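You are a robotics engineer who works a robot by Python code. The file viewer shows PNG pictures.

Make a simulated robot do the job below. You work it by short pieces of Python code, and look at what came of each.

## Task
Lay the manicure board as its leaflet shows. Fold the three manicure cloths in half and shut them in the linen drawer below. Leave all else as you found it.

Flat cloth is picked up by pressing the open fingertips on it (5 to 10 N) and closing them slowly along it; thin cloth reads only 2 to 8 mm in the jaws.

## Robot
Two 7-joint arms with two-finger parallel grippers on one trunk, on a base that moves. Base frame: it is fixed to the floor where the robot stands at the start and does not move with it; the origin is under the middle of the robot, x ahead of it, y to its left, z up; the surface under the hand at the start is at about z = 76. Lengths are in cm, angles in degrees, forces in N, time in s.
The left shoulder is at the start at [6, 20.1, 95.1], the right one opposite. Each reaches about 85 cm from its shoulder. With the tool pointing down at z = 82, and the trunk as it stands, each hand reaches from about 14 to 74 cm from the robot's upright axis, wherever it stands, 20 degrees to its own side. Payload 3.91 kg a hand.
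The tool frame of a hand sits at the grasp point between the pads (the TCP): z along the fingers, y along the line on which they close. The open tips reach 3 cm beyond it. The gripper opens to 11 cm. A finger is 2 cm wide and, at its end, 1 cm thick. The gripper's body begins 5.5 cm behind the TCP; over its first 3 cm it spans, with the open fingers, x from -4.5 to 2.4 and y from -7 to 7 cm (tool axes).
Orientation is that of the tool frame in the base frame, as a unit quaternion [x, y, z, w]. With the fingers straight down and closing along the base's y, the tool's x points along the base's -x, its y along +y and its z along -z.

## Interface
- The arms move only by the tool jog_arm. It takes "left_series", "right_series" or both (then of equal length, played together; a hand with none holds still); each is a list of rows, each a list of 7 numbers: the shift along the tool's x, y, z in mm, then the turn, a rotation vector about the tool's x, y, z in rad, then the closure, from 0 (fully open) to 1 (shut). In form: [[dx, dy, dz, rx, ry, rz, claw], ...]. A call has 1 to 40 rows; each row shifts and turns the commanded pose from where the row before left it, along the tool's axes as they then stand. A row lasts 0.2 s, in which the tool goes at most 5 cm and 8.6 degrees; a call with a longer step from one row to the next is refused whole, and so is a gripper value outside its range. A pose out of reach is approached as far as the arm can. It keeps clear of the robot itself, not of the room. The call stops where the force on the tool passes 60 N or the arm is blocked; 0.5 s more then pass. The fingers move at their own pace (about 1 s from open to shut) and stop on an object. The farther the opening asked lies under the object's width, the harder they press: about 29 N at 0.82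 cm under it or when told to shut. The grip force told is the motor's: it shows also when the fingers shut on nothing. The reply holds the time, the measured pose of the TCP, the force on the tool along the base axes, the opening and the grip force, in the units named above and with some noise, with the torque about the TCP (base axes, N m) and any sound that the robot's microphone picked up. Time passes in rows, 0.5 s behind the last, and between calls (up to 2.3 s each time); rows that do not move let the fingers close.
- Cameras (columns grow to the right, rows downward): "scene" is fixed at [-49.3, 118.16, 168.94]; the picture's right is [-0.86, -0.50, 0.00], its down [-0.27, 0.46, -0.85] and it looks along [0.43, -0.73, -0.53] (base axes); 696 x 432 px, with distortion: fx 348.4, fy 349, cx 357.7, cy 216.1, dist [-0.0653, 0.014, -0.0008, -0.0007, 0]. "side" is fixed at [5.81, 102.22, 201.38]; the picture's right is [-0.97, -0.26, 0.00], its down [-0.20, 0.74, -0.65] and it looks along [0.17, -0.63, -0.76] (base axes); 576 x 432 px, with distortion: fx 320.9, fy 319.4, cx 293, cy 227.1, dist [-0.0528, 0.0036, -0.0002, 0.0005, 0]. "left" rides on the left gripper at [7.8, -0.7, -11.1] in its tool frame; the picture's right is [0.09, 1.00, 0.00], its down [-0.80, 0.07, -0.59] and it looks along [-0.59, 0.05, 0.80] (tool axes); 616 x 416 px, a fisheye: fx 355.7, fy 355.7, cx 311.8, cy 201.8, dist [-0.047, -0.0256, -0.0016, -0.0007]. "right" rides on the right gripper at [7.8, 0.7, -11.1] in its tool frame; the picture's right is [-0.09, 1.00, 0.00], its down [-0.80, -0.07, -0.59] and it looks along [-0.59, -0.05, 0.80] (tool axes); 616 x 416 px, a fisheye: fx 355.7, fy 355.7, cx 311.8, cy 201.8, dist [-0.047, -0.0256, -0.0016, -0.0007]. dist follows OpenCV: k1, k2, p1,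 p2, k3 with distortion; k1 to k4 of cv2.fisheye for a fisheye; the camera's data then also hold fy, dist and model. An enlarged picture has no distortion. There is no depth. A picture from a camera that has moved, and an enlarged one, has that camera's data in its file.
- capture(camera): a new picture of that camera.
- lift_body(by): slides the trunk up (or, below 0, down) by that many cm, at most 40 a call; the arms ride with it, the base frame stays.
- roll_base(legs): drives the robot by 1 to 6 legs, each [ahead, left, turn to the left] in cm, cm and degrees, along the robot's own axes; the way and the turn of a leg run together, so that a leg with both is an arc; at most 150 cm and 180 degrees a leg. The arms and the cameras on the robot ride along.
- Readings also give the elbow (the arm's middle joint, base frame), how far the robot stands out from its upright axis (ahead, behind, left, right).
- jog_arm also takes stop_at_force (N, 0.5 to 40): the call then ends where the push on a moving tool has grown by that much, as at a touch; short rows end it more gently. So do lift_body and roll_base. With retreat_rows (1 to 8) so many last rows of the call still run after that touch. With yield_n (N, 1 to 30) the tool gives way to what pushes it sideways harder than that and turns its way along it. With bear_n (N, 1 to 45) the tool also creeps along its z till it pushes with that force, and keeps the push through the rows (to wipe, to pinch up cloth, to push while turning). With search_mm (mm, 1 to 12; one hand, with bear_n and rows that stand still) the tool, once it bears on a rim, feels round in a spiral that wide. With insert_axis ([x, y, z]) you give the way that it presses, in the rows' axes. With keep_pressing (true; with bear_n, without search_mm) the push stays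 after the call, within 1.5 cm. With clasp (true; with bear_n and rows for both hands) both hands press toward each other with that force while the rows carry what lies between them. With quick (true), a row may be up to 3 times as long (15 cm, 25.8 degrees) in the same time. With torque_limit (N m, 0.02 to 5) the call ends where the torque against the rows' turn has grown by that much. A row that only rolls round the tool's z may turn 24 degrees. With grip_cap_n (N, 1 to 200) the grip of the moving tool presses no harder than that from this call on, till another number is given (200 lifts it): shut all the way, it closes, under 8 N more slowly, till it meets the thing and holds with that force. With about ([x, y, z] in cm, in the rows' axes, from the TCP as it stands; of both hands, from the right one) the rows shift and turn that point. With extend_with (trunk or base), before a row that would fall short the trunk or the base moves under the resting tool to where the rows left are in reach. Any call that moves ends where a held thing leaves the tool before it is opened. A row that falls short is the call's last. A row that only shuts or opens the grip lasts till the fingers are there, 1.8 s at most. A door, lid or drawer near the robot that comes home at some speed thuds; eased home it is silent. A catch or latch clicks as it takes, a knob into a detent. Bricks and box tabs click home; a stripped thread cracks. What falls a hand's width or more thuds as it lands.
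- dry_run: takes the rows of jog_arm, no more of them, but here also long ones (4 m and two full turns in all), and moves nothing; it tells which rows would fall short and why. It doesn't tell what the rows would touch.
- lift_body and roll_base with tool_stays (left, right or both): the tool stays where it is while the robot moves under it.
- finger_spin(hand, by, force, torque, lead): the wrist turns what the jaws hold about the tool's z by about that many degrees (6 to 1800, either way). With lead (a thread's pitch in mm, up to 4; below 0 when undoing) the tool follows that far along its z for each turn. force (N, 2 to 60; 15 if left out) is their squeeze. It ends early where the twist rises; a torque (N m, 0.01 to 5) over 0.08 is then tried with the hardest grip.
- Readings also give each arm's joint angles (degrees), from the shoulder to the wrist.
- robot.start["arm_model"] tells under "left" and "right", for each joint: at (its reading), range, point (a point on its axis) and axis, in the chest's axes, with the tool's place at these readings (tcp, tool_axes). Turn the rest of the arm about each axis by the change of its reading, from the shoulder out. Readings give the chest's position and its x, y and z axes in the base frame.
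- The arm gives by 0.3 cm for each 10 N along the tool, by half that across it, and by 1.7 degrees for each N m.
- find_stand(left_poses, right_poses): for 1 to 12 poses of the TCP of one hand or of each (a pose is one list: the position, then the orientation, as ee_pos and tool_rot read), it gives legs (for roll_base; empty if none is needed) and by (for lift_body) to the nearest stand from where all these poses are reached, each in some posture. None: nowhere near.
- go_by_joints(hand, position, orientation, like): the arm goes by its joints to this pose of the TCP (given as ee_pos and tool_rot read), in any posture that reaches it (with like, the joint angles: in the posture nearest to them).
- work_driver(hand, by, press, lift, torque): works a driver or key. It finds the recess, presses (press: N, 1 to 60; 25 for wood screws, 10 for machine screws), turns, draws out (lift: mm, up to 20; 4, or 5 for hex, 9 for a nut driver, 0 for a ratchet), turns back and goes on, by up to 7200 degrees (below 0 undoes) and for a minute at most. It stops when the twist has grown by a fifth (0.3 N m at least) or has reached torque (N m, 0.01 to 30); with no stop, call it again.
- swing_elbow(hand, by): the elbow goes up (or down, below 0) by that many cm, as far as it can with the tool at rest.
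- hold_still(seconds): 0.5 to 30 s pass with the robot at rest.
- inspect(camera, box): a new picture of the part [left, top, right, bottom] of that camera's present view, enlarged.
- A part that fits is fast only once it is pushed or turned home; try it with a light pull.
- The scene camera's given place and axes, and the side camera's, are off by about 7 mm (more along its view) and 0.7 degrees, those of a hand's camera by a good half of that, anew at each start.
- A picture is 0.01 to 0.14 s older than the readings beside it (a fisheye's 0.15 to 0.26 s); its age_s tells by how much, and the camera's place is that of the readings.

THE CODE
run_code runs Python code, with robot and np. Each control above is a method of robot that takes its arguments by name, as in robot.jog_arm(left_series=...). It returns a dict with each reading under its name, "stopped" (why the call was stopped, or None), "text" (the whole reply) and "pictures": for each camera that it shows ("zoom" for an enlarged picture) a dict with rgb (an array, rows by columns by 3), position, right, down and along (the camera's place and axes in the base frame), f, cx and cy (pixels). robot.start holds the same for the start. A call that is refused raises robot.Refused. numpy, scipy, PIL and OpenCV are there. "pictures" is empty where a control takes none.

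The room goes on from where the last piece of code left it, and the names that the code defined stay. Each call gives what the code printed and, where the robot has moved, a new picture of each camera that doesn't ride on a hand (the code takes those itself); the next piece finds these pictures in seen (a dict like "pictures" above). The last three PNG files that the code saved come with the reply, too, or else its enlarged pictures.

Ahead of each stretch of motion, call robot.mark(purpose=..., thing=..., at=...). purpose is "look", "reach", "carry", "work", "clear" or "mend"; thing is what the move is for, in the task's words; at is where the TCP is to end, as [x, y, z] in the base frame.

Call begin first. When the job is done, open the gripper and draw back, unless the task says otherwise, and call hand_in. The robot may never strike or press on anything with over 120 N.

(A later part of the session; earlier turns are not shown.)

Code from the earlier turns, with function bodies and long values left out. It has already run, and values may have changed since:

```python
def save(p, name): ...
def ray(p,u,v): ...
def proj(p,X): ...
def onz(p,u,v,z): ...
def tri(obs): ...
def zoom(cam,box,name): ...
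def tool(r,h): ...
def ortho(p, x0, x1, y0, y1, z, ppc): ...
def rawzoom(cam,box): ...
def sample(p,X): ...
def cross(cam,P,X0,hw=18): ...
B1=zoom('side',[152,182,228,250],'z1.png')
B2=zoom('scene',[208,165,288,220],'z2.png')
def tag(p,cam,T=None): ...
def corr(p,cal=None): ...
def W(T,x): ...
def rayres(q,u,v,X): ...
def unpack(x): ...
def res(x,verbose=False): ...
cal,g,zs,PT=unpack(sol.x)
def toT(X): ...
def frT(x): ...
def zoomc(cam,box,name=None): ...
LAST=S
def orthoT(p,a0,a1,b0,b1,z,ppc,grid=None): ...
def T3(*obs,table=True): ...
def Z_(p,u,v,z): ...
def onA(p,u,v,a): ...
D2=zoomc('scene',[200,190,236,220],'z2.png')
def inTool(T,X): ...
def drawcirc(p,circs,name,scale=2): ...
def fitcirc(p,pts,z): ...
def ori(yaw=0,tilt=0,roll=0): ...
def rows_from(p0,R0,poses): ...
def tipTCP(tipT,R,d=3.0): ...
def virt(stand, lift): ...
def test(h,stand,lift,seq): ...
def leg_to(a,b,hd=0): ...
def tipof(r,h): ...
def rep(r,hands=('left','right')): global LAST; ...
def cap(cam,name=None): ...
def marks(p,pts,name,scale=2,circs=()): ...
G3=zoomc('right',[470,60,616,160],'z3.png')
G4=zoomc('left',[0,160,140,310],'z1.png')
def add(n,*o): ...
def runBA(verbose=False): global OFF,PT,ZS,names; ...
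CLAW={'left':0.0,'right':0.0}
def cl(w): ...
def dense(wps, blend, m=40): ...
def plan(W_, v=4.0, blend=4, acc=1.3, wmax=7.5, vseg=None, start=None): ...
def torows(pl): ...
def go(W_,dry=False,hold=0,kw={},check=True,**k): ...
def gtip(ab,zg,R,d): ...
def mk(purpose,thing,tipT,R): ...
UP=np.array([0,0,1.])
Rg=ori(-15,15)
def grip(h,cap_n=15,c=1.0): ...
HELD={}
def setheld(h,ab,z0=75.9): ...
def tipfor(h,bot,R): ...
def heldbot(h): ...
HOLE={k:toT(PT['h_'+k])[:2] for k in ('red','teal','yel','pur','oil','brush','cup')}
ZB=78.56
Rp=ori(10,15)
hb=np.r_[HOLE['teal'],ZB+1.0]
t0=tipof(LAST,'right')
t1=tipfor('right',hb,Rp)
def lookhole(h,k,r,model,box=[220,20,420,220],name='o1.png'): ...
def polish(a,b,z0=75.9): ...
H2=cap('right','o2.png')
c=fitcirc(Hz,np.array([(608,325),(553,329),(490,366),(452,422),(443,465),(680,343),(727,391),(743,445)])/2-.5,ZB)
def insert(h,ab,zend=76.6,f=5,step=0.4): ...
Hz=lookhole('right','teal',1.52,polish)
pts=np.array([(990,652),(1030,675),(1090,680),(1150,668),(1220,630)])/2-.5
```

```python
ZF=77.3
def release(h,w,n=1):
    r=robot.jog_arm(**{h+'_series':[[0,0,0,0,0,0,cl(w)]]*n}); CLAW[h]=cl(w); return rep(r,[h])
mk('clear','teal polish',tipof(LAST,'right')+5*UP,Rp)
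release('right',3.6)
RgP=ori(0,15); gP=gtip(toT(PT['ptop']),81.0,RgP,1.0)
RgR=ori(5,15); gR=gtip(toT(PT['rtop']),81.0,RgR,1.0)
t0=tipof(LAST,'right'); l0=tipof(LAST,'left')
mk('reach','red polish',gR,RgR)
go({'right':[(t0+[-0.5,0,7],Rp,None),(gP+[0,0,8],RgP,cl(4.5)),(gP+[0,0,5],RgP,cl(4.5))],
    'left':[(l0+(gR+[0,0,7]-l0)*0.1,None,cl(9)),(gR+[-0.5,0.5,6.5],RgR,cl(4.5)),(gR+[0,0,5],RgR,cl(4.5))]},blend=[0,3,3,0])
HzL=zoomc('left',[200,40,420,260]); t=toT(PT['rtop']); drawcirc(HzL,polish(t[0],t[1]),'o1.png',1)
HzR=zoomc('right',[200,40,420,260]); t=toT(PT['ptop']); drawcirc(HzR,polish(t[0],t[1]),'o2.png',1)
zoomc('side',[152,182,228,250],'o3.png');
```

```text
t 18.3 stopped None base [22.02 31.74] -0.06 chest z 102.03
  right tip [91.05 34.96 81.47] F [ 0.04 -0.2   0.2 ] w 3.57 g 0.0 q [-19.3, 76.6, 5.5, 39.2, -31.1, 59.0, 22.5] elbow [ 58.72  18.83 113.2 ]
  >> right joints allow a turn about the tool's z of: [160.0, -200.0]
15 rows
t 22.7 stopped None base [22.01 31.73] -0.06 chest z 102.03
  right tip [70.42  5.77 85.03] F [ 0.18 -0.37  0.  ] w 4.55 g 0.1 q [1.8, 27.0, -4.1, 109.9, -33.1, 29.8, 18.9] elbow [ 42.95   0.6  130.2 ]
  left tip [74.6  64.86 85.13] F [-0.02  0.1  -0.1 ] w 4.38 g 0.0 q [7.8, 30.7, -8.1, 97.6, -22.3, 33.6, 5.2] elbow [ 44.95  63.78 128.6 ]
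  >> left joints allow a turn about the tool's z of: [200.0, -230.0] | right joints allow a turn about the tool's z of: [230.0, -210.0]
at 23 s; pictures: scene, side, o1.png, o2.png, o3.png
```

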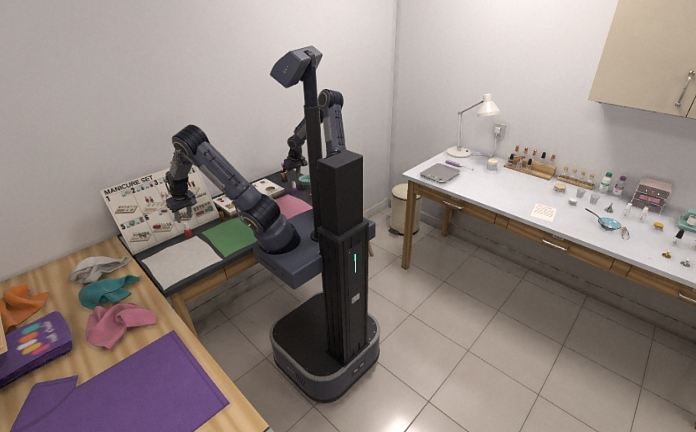

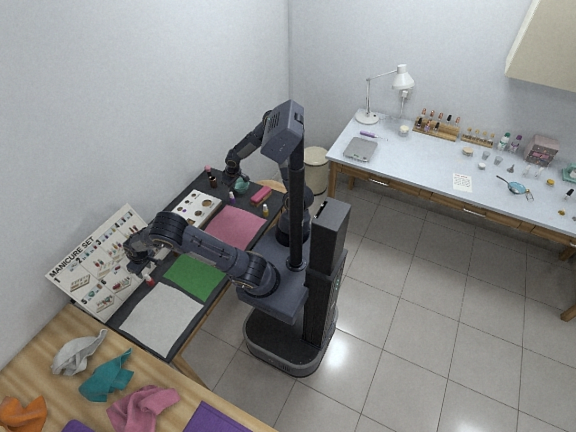

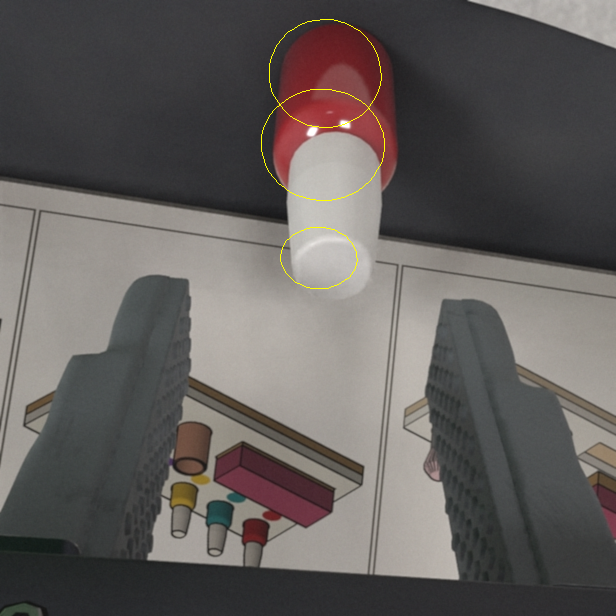

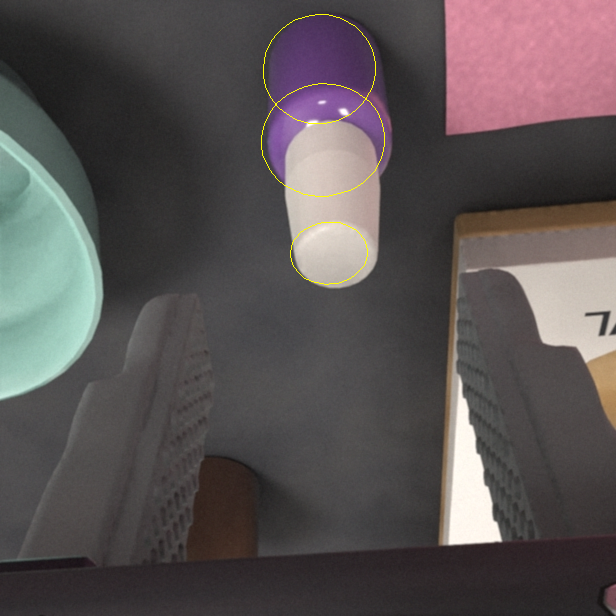

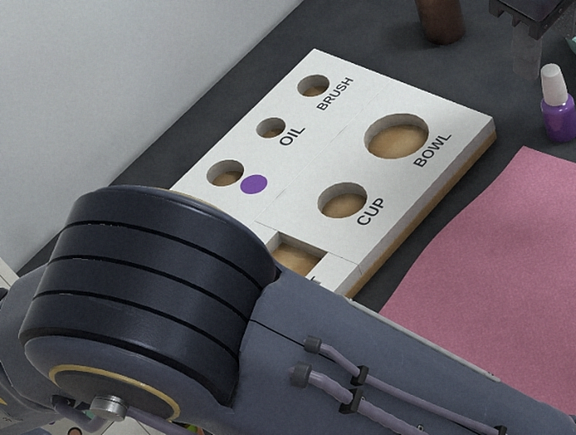

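```python
print('leaflet foot',Z_(H2,453,153,76),Z_(H2,484,82,76),Z_(H2,515,5,76), 'edge',Z_(G3,110,425,77.0),Z_(G4,323,261,77.0))
red=Z_(HzL,331,267,83.1); pur=Z_(HzR,334,255,83.1); print(red,pur)
gR=gtip(red,81.0,RgR,1.0); mk('reach','red polish',gR,RgR)
go({'left':[(gR,RgR,cl(4))]},v=2.5)
grip('left',15); setheld('left',red)
HOLE['red']=np.array([90.75,40.2])
RpL=ori(0,15); hb=np.r_[HOLE['red'],ZB+1.0]; t0=tipof(LAST,'left'); t1=tipfor('left',hb,RpL)
mk('carry','red polish',t1-2.3*UP,RpL)
go({'left':[(t0+[-0.5,0,9.5],RgR,None),([75.5,39.6,t0[2]+9.5],RpL,None),(t1+[0,-0.3,3],RpL,None),(t1,RpL,None)]},blend=[0,5,5,3,0])
Hz=lookhole('left','red',1.52,polish); H2=cap('left','o2.png')
```

```text
leaflet foot [97.78 46.98 76.  ] [90.57 46.9  76.  ] [83.94 47.11 76.  ] edge [78.23 46.03 77.  ] [77.99 47.54 77.  ]
[74.54 65.18 83.1 ] [70.24  5.87 83.1 ]
5 rows
t 24.2 stopped None base [22.01 31.73] -0.06 chest z 102.03
  left tip [74.75 65.2  80.02] F [ 0.08  0.12 -0.1 ] w 4.09 g 0.1 q [9.7, 37.0, -9.2, 97.9, -23.0, 26.5, 5.4] elbow [ 47.83  64.17 126.2 ]
  >> left joints allow a turn about the tool's z of: [210.0, -230.0]
t 25.8 stopped None base [22.01 31.73] -0.06 chest z 102.03
  left tip [74.68 65.16 80.08] F [ 0.1   0.02 -0.3 ] w 1.89 g 13.8 q [9.3, 36.8, -9.6, 98.2, -23.2, 26.2, 5.8] elbow [ 47.87  63.97 126.3 ]
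  >> left joints allow a turn about the tool's z of: [210.0, -230.0]
bottom in tool [1.21 0.   7.  ]
16 rows
t 29.4 stopped None base [22.01 31.73] -0.06 chest z 102.03
  left tip [90.83 40.2  83.78] F [ 0.06  0.22 -0.3 ] w 1.89 g 14.0 q [-13.9, 63.7, -4.5, 54.2, -22.8, 52.8, 22.0] elbow [ 57.18  49.85 118.6 ]
  >> left joints allow a turn about the tool's z of: [210.0, -170.0]
held bottom [90.71 40.18 79.59] hole [90.75 40.2 ]
at 29 s; pictures: scene, side, o1.png, o2.png
```

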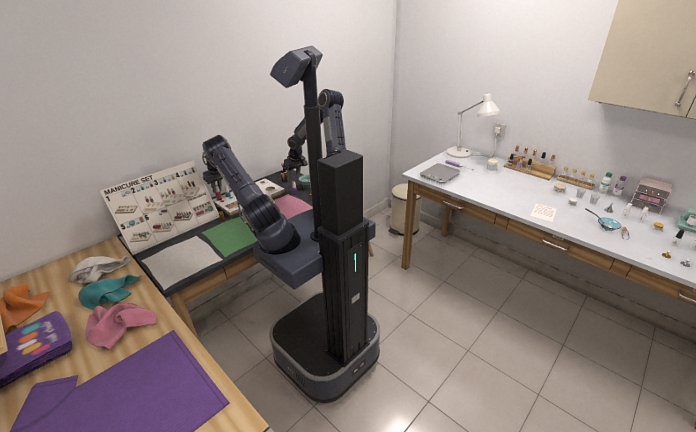

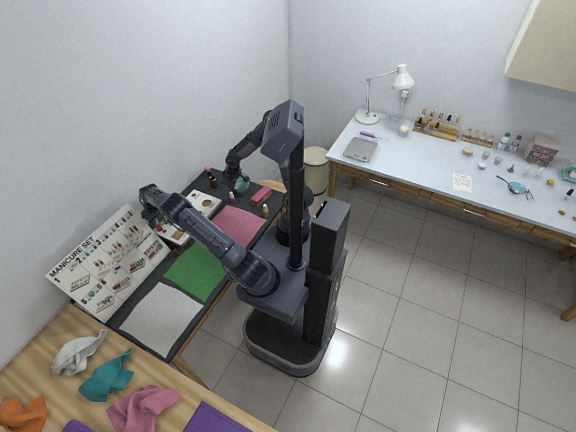

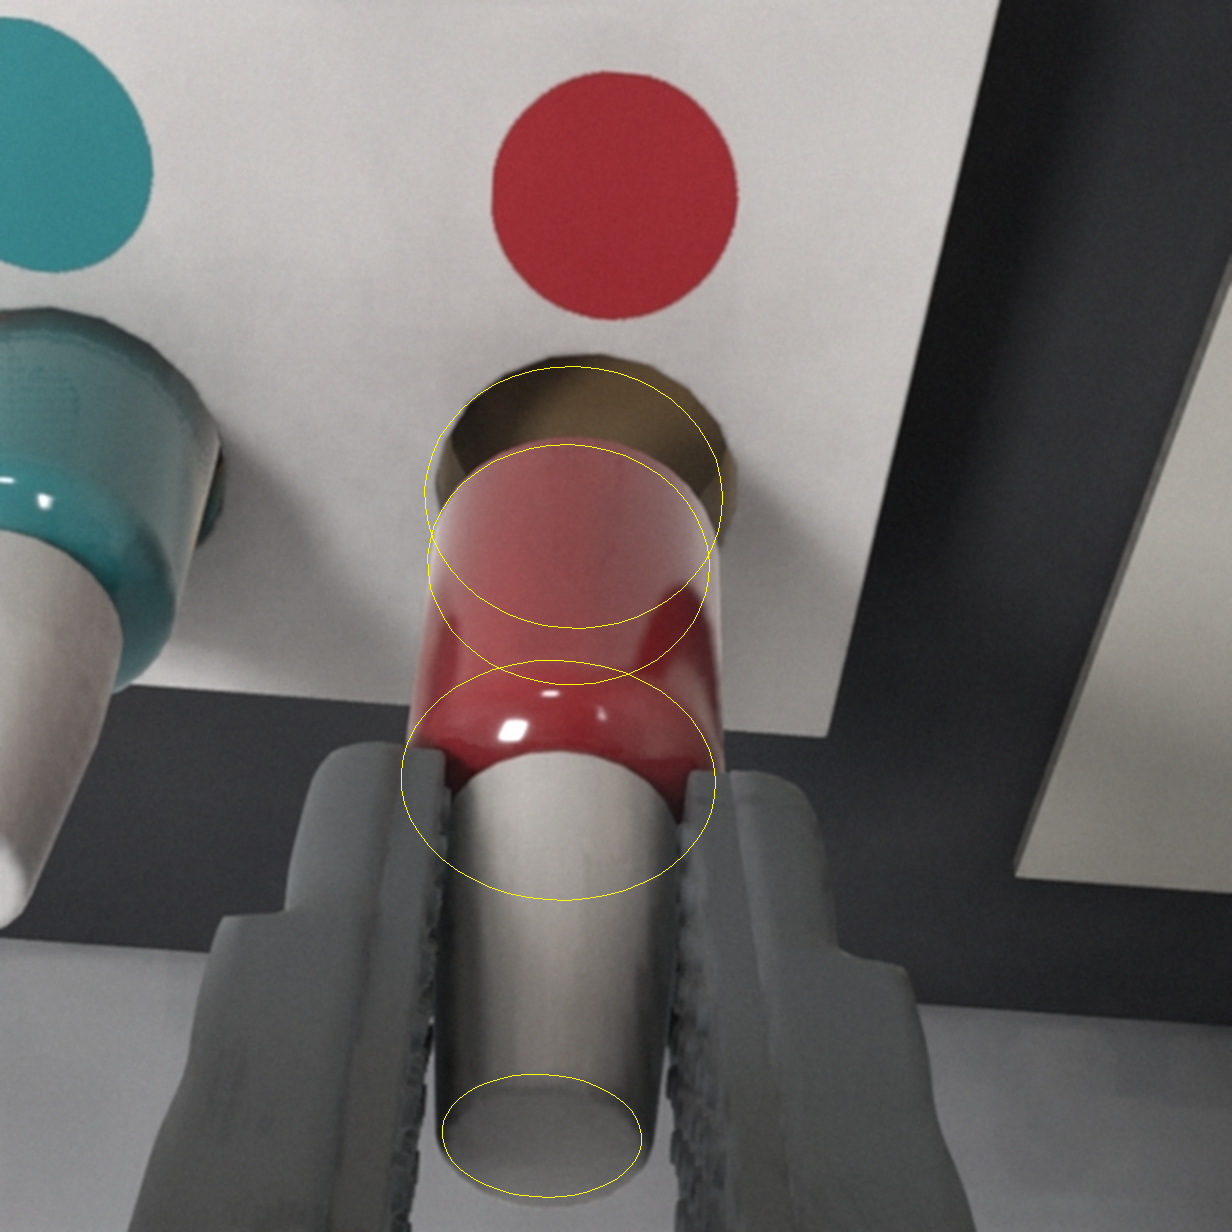

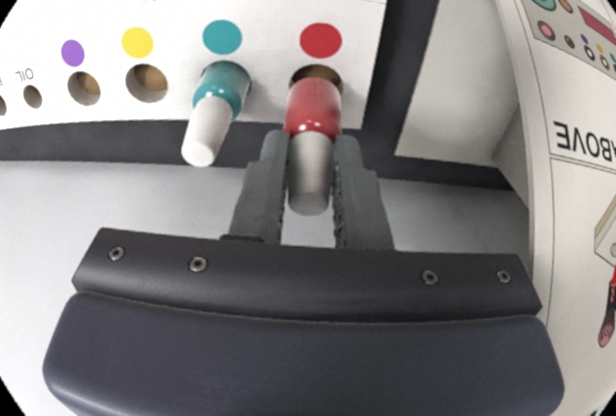

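```python
insert('left',[90.69,40.27],zend=77.05,f=4)
Hz=lookhole('left','red',1.52,polish)
```

```text
t 31.7 stopped stopped in row 7 (left hand): the force on the tool changed by as much as was asked; the commanded pose now lies on the row's line, as far along as the tool got base [22.01 31.73] -0.06 chest z 102.03
  left tip [90.83 40.24 81.48] F [-0.04  0.2  -0.3 ] w 1.89 g 13.2 q [-13.3, 65.6, -4.8, 54.7, -23.0, 50.3, 22.3] elbow [ 57.71  49.75 117.6 ]
  >> left joints allow a turn about the tool's z of: [210.0, -170.0] | stopped in row 7 (left hand): the force on the tool changed by as much as was asked; the commanded pose now lies on the row's line, as far along as the tool got
bottom [90.71 40.22 77.3 ]
held bottom [90.71 40.22 77.3 ] hole [90.75 40.2 ]
at 32 s; pictures: scene, side, o1.png
```

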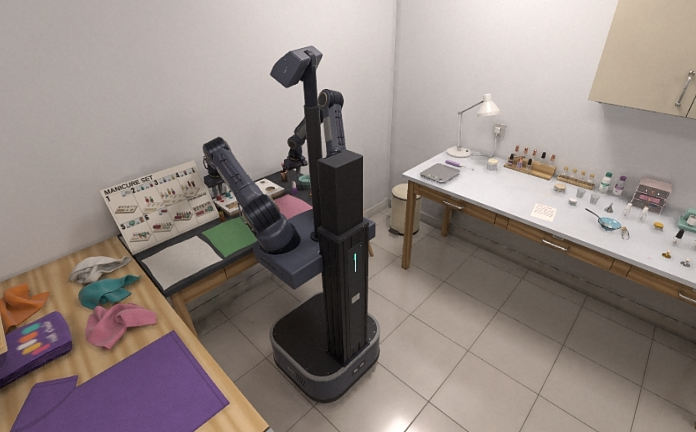

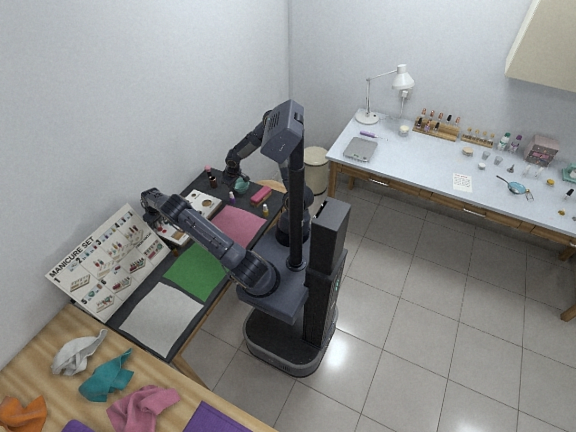

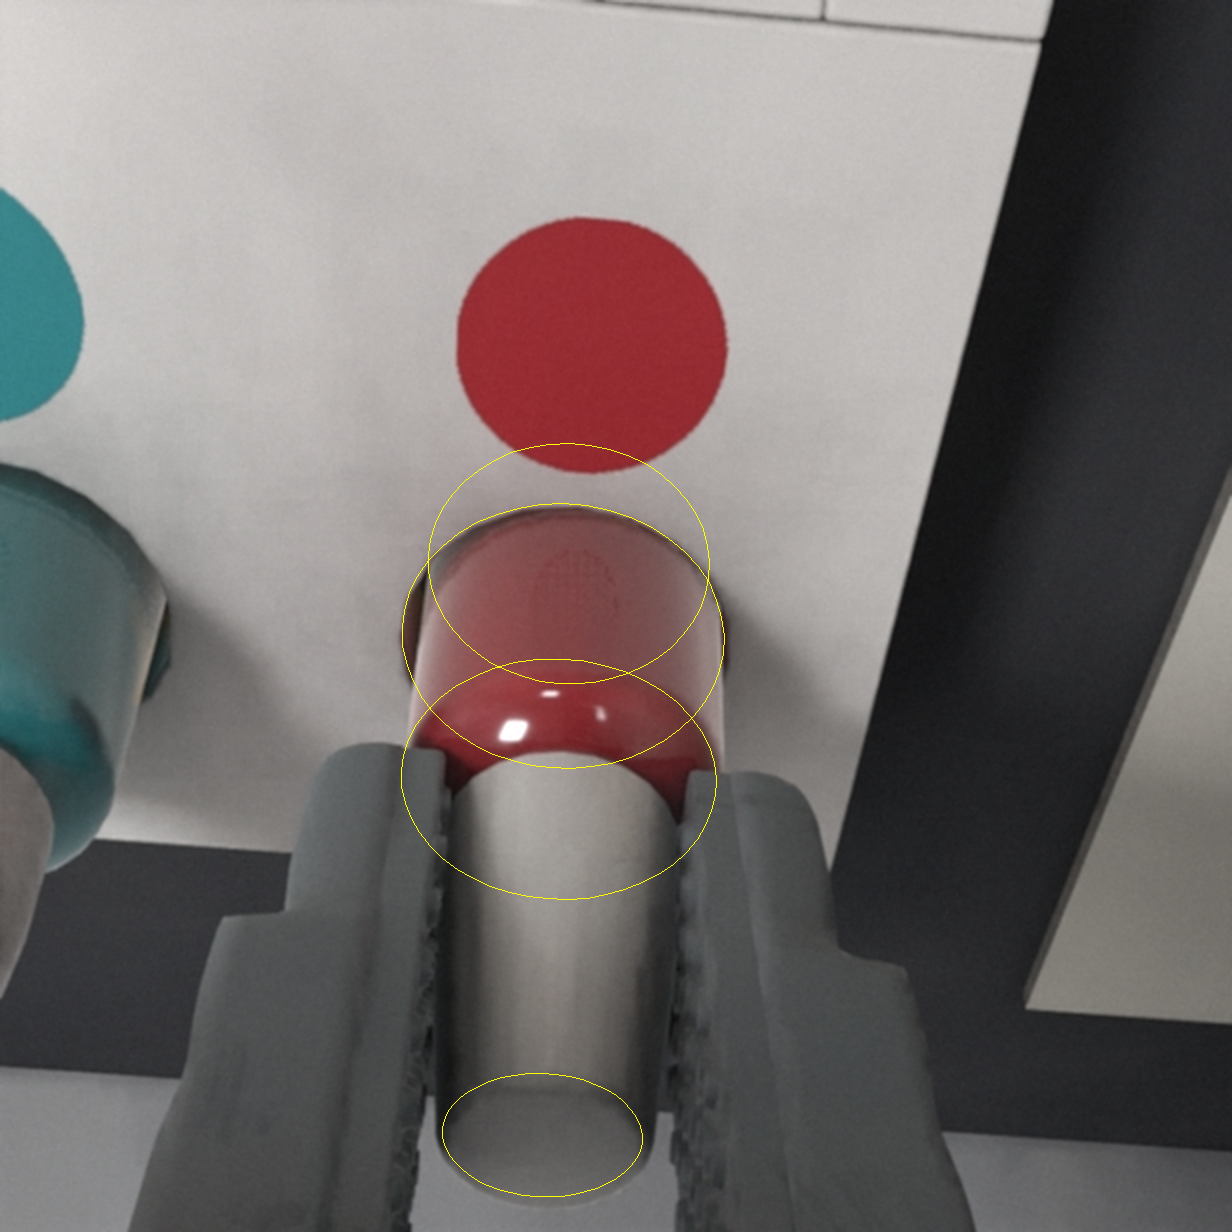

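```python
mk('clear','red polish',tipof(LAST,'left')+5*UP,RpL)
release('left',3.6)
oil=toT(PT['otop']); RgO=ori(0,15); gO=gtip(oil,80.0,RgO,1.0)
l0=tipof(LAST,'left'); gP=gtip(pur,81.0,RgP,1.0); r0=tipof(LAST,'right')
mk('reach','purple polish',gP,RgP)
go({'left':[(l0+[-0.5,-0.2,6],RpL,None),([77,40.2,l0[2]+6],RpL,None),(gO+[0,0,6.8],RgO,cl(4.5))],
    'right':[(gP+[0,0,3.8],RgP,None),(gP+[0,0,1.5],RgP,None),(gP,RgP,cl(4))]},blend=[0,2,3,0])
grip('right',15); setheld('right',pur)
HOLE['pur']=toT(PT['h_pur'])[:2]+[0.1,0.08]; HOLE['yel']=toT(PT['h_yel'])[:2]+[0.12,0.08]
Rp=ori(5,15); hb=np.r_[HOLE['pur'],ZB+1.0]; t0=tipof(LAST,'right'); t1=tipfor('right',hb,Rp)
mk('carry','purple polish',t1-2.3*UP,Rp)
go({'right':[(t0+[0,0,7],RgP,None),(t1+[0,0,3],Rp,None),(t1,Rp,None)]},blend=[0,3,3,0])
Hz=lookhole('right','pur',1.52,polish)
def oilm(a,b,z0=75.9): return [(a,b,z0+0.1,1.1),(a,b,z0+4.3,1.1),(a,b,z0+5.6,0.85),(a,b,z0+7.7,0.4)]
HzL=zoomc('left',[200,20,420,240]); drawcirc(HzL,oilm(oil[0],oil[1]),'o2.png',2);
```

```text
t 32.5 stopped None base [22.01 31.73] -0.06 chest z 102.03
  left tip [90.79 40.2  81.5 ] F [-0.06  0.29 -0.2 ] w 3.57 g 0.1 q [-13.4, 65.5, -4.8, 54.7, -23.0, 50.3, 22.4] elbow [ 57.71  49.75 117.6 ]
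  >> left joints allow a turn about the tool's z of: [210.0, -170.0]
10 rows
t 34.8 stopped None base [22.01 31.73] -0.06 chest z 102.03
  left tip [74.72 47.42 85.85] F [ 0.02 -0.1   0.1 ] w 4.44 g 0.1 q [-16.8, 36.2, -11.0, 100.8, -27.6, 34.3, 28.0] elbow [ 46.92  55.61 129.7 ]
  right tip [70.55  5.85 80.03] F [ 0.04 -0.71  0.1 ] w 4.17 g 0.1 q [0.7, 34.2, -8.5, 110.7, -36.8, 21.2, 22.8] elbow [ 46.63   1.56 128.2 ]
  >> left joints allow a turn about the tool's z of: [230.0, -210.0] | right joints allow a turn about the tool's z of: [240.0, -220.0]
t 36.8 stopped None base [22.01 31.73] -0.06 chest z 102.03
  right tip [70.53  5.86 80.06] F [-0.08 -0.63 -0.4 ] w 1.89 g 12.9 q [0.3, 34.2, -8.9, 110.8, -37.0, 21.2, 23.2] elbow [ 46.61   1.65 128.3 ]
  >> right joints allow a turn about the tool's z of: [240.0, -220.0]
bottom in tool [1.37 0.   6.94]
13 rows
t 39.7 stopped None base [22.01 31.73] -0.06 chest z 102.03
  right tip [91.16 24.67 83.82] F [ 0.28 -0.35 -0.5 ] w 1.85 g 14.6 q [-13.0, 65.8, 1.3, 50.6, -27.4, 55.6, 20.1] elbow [ 57.74  13.12 117.4 ]
  >> right joints allow a turn about the tool's z of: [170.0, -200.0]
held bottom [90.85 24.65 79.66] hole [90.75 24.63]
at 40 s; pictures: scene, side, o1.png, o2.png
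```

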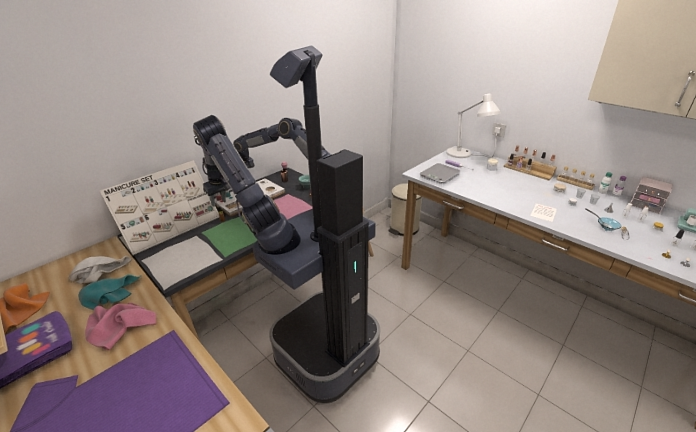

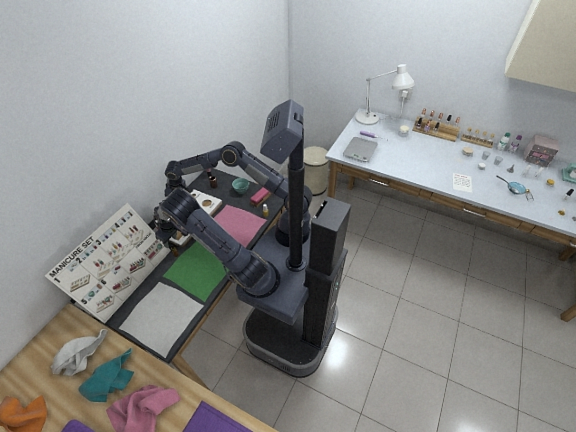

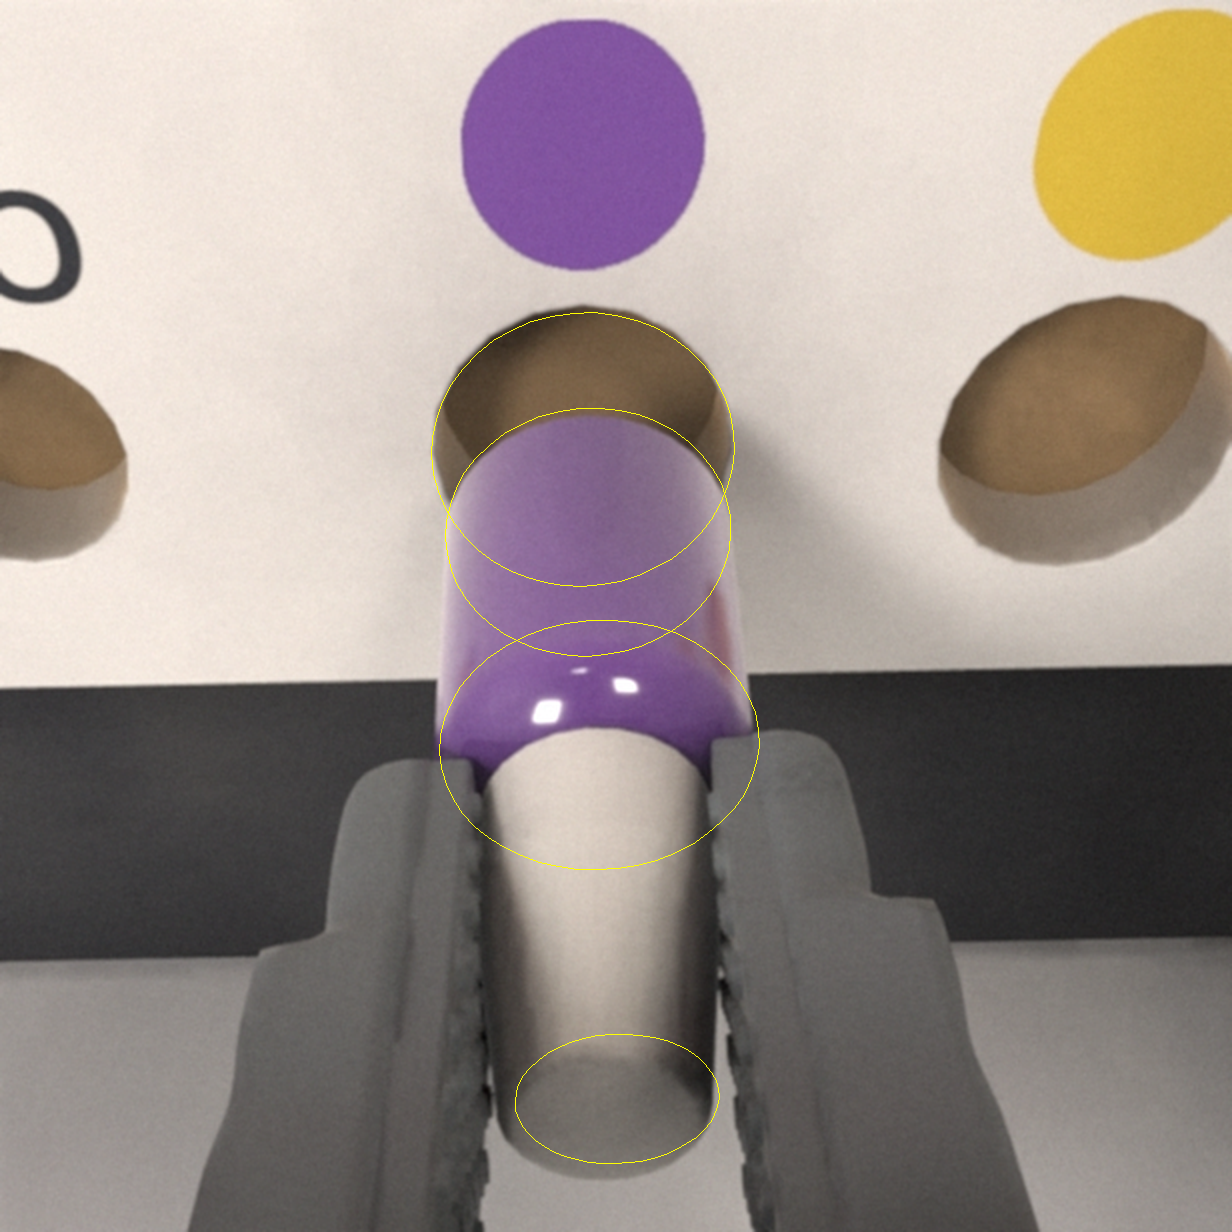

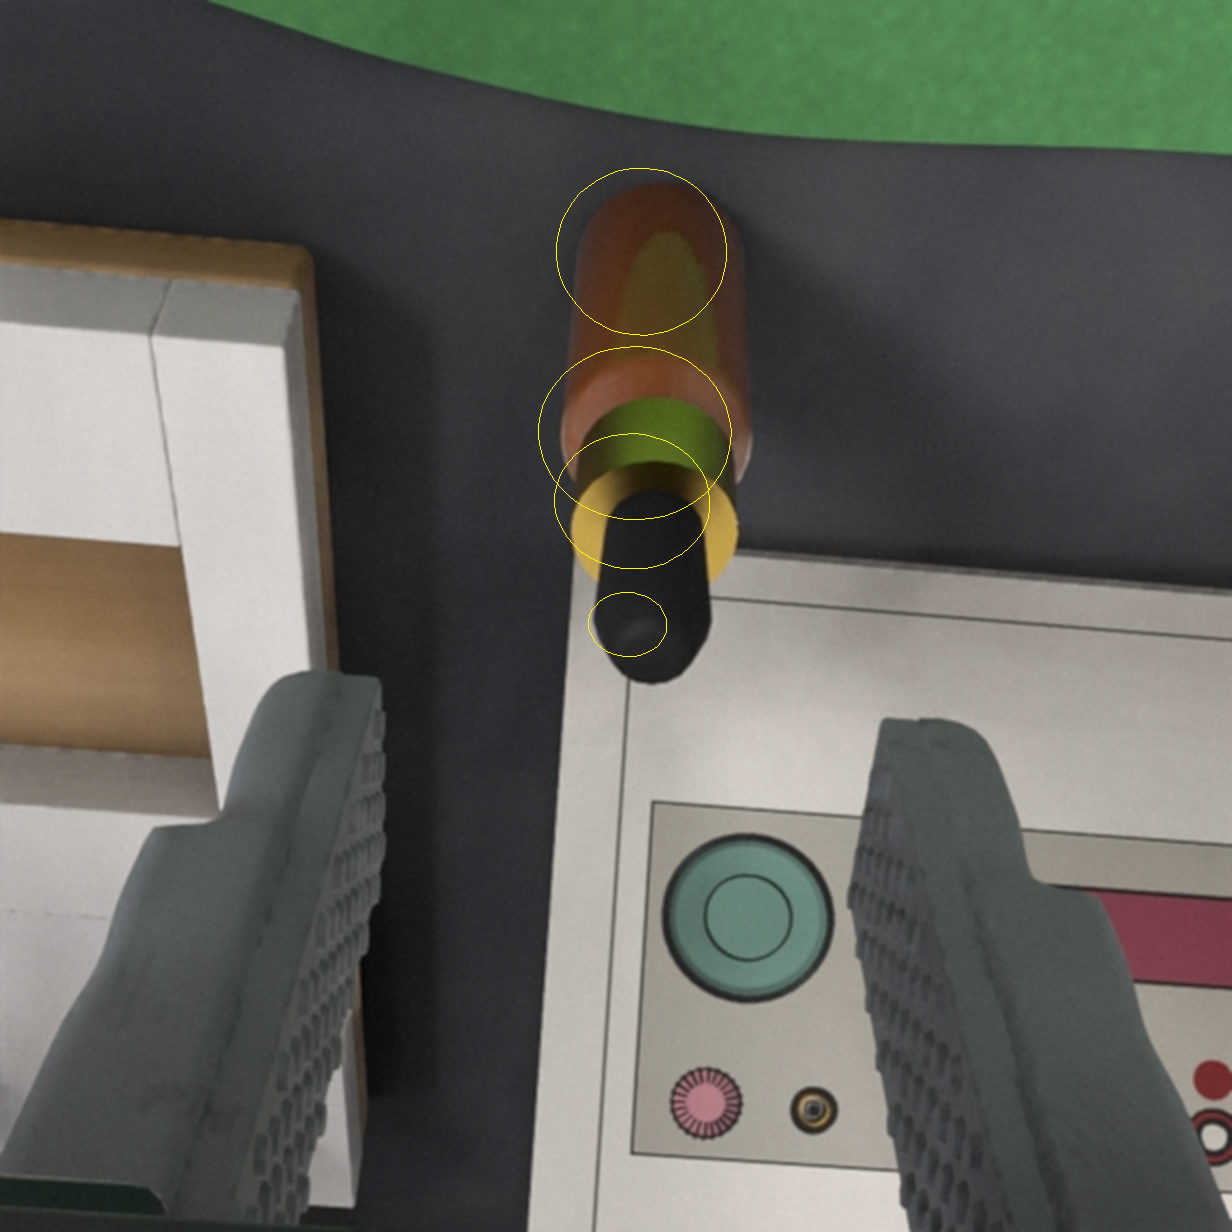

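```python
insert('right',[90.64,24.63],zend=77.05,f=4)
Hz=lookhole('right','pur',1.52,polish)
assert heldbot('right')[2]<77.5
mk('clear','purple polish',tipof(LAST,'right')+5*UP,Rp)
release('right',3.6)
yel=toT(PT['ytop'])+[0.05,0.08,0]; RgY=ori(10,15); gY=gtip(yel,81.0,RgY,1.0); t0=tipof(LAST,'right')
print(robot.dry_run(**torows(plan({'right':[(t0+[-0.5,0,7],Rp,None),(gY+[1,0,8],RgY,cl(4.5)),(gY+[0,0,5],RgY,cl(4.5)),(gY,RgY,cl(4))]},blend=3)))['text'])
```

```text
t 41.9 stopped stopped in row 7 (right hand): the force on the tool changed by as much as was asked; the commanded pose now lies on the row's line, as far along as the tool got base [22.01 31.73] -0.06 chest z 102.03
  right tip [90.87 24.62 81.44] F [ 0.45 -0.72 -0.3 ] w 1.85 g 14.1 q [-12.5, 67.1, 0.6, 52.5, -27.8, 52.3, 20.9] elbow [ 58.04  13.18 116.7 ]
  >> right joints allow a turn about the tool's z of: [170.0, -200.0] | stopped in row 7 (right hand): the force on the tool changed by as much as was asked; the commanded pose now lies on the row's line, as far along as the tool got
bottom [90.57 24.6  77.28]
held bottom [90.57 24.6  77.28] hole [90.75 24.63]
t 42.6 stopped None base [22.01 31.73] -0.06 chest z 102.03
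  right tip [90.89 24.58 81.45] F [-0.08 -0.63 -0.2 ] w 3.57 g 0.1 q [-12.4, 67.2, 0.6, 52.3, -27.7, 52.5, 20.8] elbow [ 58.06  13.08 116.7 ]
  >> right joints allow a turn about the tool's z of: [170.0, -200.0]
every row is in reach
at 43 s; pictures: scene, side, o1.png
```

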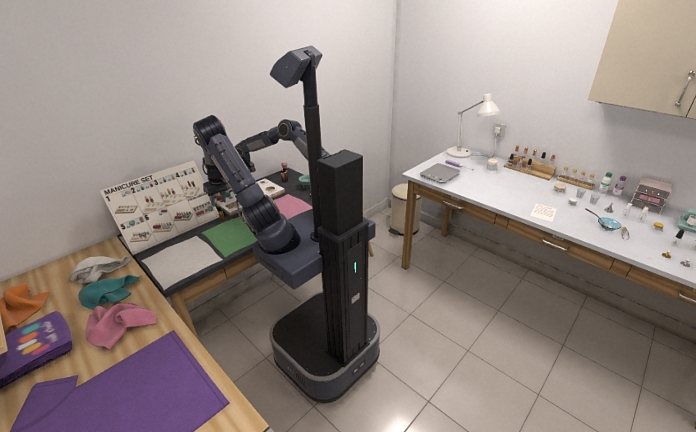

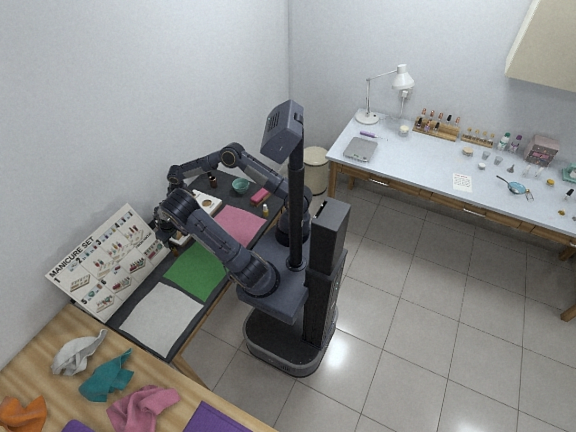

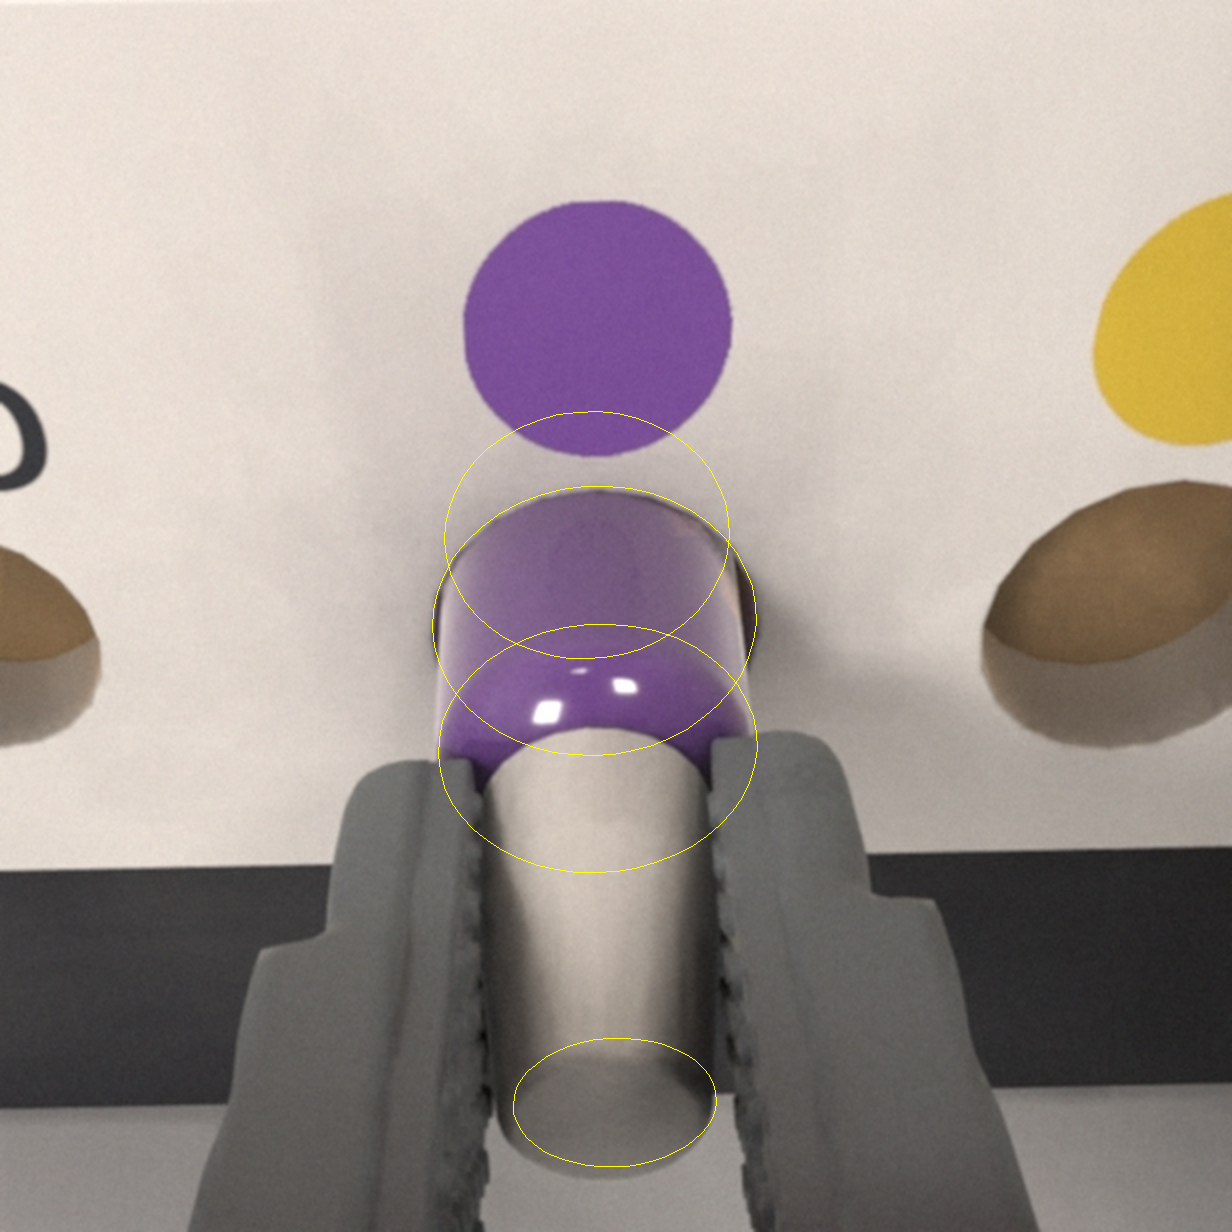

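```python
mk('reach','yellow polish',gY,RgY)
go({'right':[(t0+[-0.5,0,7],Rp,None),(gY+[1,0,8],RgY,cl(4.5)),(gY+[0,0,4],RgY,cl(4.5)),(gY,RgY,cl(4))]},blend=[0,3,4,1,0],vseg=[4,4,3,2])
grip('right',15); setheld('right',yel)
Hz=zoomc('right',[220,60,420,260]); drawcirc(Hz,polish(yel[0],yel[1]),'o2.png',1)
assert 1.6<LAST['right_gripper_width']<2.1
Rp=ori(8,15); hb=np.r_[HOLE['yel']-[0.1,0],ZB+1.0]; t0=tipof(LAST,'right'); t1=tipfor('right',hb,Rp)
mk('carry','yellow polish',t1-2.3*UP,Rp)
go({'right':[(t0+[0.5,0,7],RgY,None),(t1+[-12,-1,4],Rp,None),(t1+[0,0,2.5],Rp,None),(t1,Rp,None)]},blend=[0,3,6,2.5,0])
Hz=lookhole('right','yel',1.52,polish)
```

```text
19 rows
t 47.0 stopped None base [22.01 31.73] -0.06 chest z 102.04
  right tip [49.96  5.74 79.78] F [ 0.04 -0.71 -0.1 ] w 4.09 g 0.0 q [13.3, 14.7, -8.5, 149.1, -117.3, 8.6, 82.1] elbow [ 35.95  -1.64 132.1 ]
  >> right joints allow a turn about the tool's z of: [100.0, -300.0]
t 48.7 stopped None base [22.   31.74] -0.06 chest z 102.04
  right tip [49.81  5.88 79.9 ] F [-1.15  2.11  9.6 ] w 2.27 g 13.9 q [14.6, 14.3, -7.5, 149.4, -118.8, 8.3, 82.9] elbow [ 35.68  -1.8  132.1 ]
  >> right joints allow a turn about the tool's z of: [100.0, -300.0]
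bottom in tool [1.29 0.   6.8 ]
Traceback (most recent call last):
  File "code36", line 6, in <module>
    assert 1.6<LAST['right_gripper_width']<2.1
           ^^^^^^^^^^^^^^^^^^^^^^^^^^^^^^^^^^^
AssertionError
at 49 s; pictures: scene, side, o2.png
```

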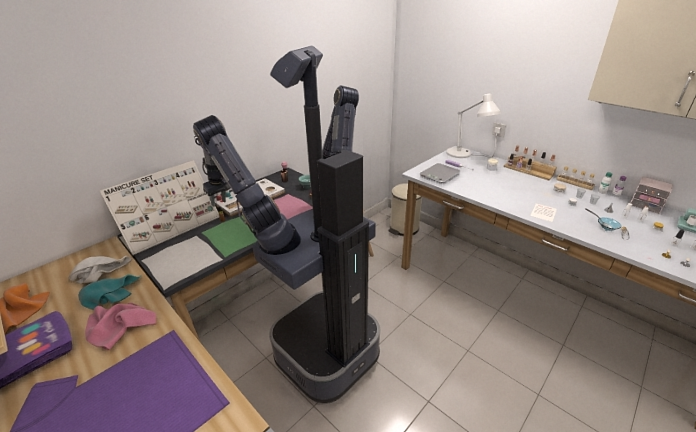

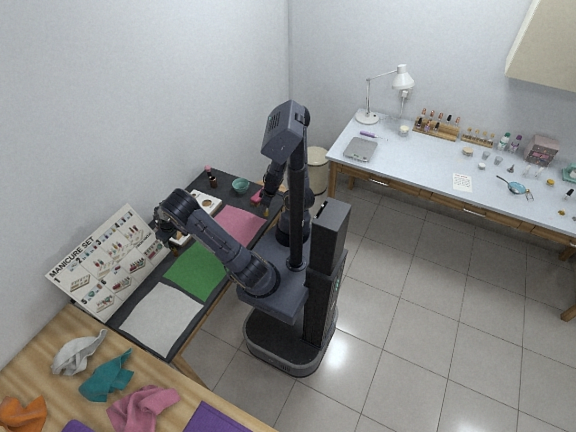

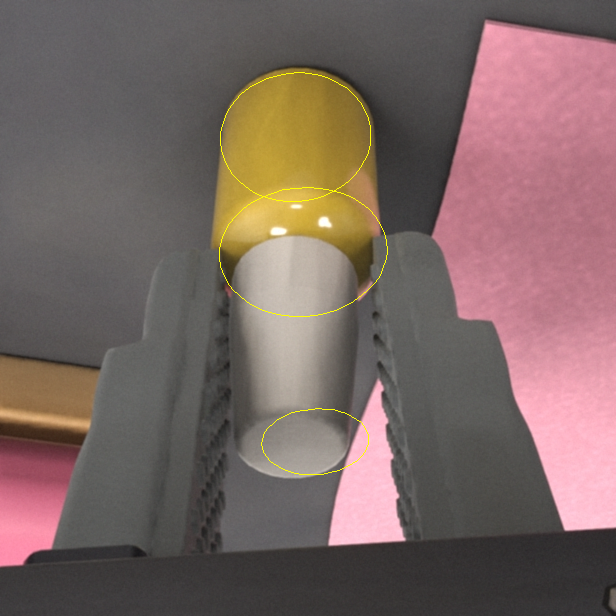

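```python
t0=tipof(LAST,'right'); robot.mark(purpose='mend',thing='yellow polish',at=[float(x) for x in np.array(LAST['right_ee_pos'])+[0,0,0.35]])
p,R=tool(LAST,'right')
rep(robot.jog_arm(right_series=rows_from(p,R,[(p+UP*0.2,R,1),(p+UP*0.4,R,1),(p+UP*0.4,R,1)]),grip_cap_n=15),['right'])
setheld('right',yel)
Hz=zoomc('right',[220,60,420,260]); b=heldbot('right'); drawcirc(Hz,polish(b[0],b[1]),'o2.png',1);
```

```text
t 49.9 stopped None base [22.01 31.73] -0.06 chest z 102.03
  right tip [49.98  5.75 80.18] F [ 0.   -0.51 -0.8 ] w 1.89 g 13.3 q [8.1, 13.6, -13.7, 149.0, -109.5, 7.0, 74.6] elbow [ 35.5   -0.92 132.5 ]
  >> right joints allow a turn about the tool's z of: [100.0, -300.0]
bottom in tool [1.47 0.   7.04]
at 50 s; pictures: scene, side, o2.png
```

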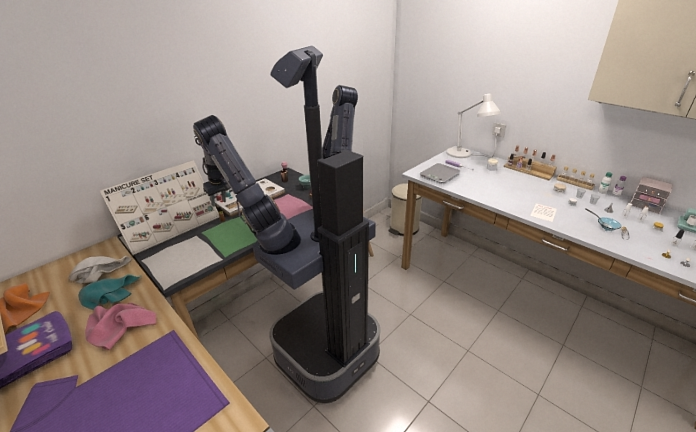

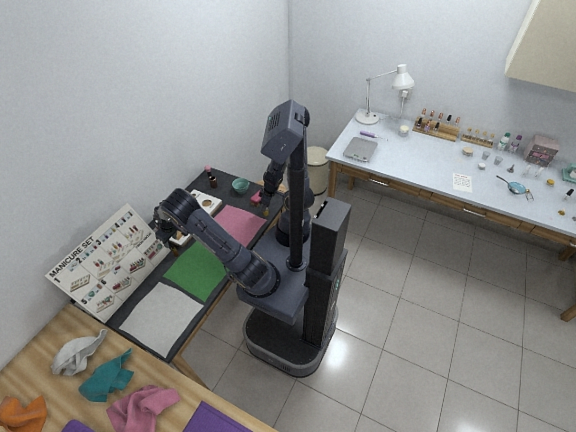

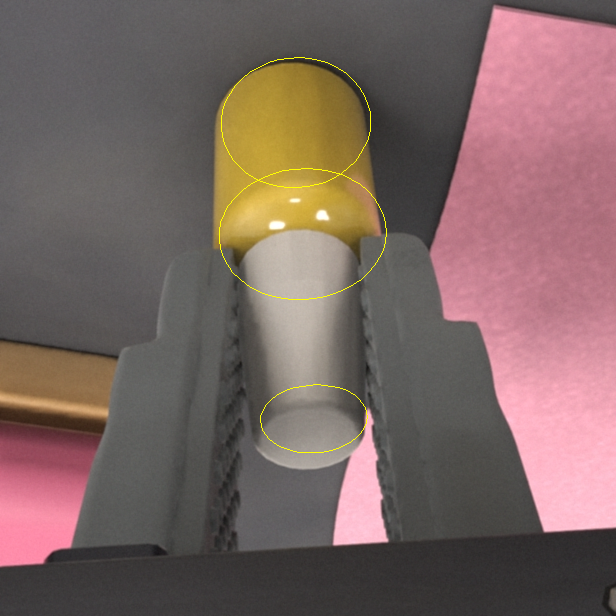

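```python
HELD['right']=np.array([1.38,-0.05,6.98])
Rp=ori(8,15); hb=np.r_[HOLE['yel']-[0.1,0],ZB+1.0]; t0=tipof(LAST,'right'); t1=tipfor('right',hb,Rp)
mk('carry','yellow polish',t1-2.3*UP,Rp)
go({'right':[(t0+[1,0,7],RgY,None),(t1+[-12,-1,4],Rp,None),(t1+[0,0,2.5],Rp,None),(t1,Rp,None)]},blend=[0,3,6,2.5,0])
Hz=lookhole('right','yel',1.52,polish)
```

```text
18 rows
t 54.0 stopped None base [22.01 31.73] -0.06 chest z 102.02
  right tip [90.92 29.93 83.69] F [-0.37 -0.69 -0.6 ] w 1.85 g 12.9 q [-15.4, 69.7, 6.8, 46.4, -33.0, 58.4, 22.6] elbow [ 58.24  15.16 115.9 ]
  >> right joints allow a turn about the tool's z of: [170.0, -200.0]
held bottom [90.63 29.81 79.49] hole [90.73 29.83]
at 54 s; pictures: scene, side, o1.png
```

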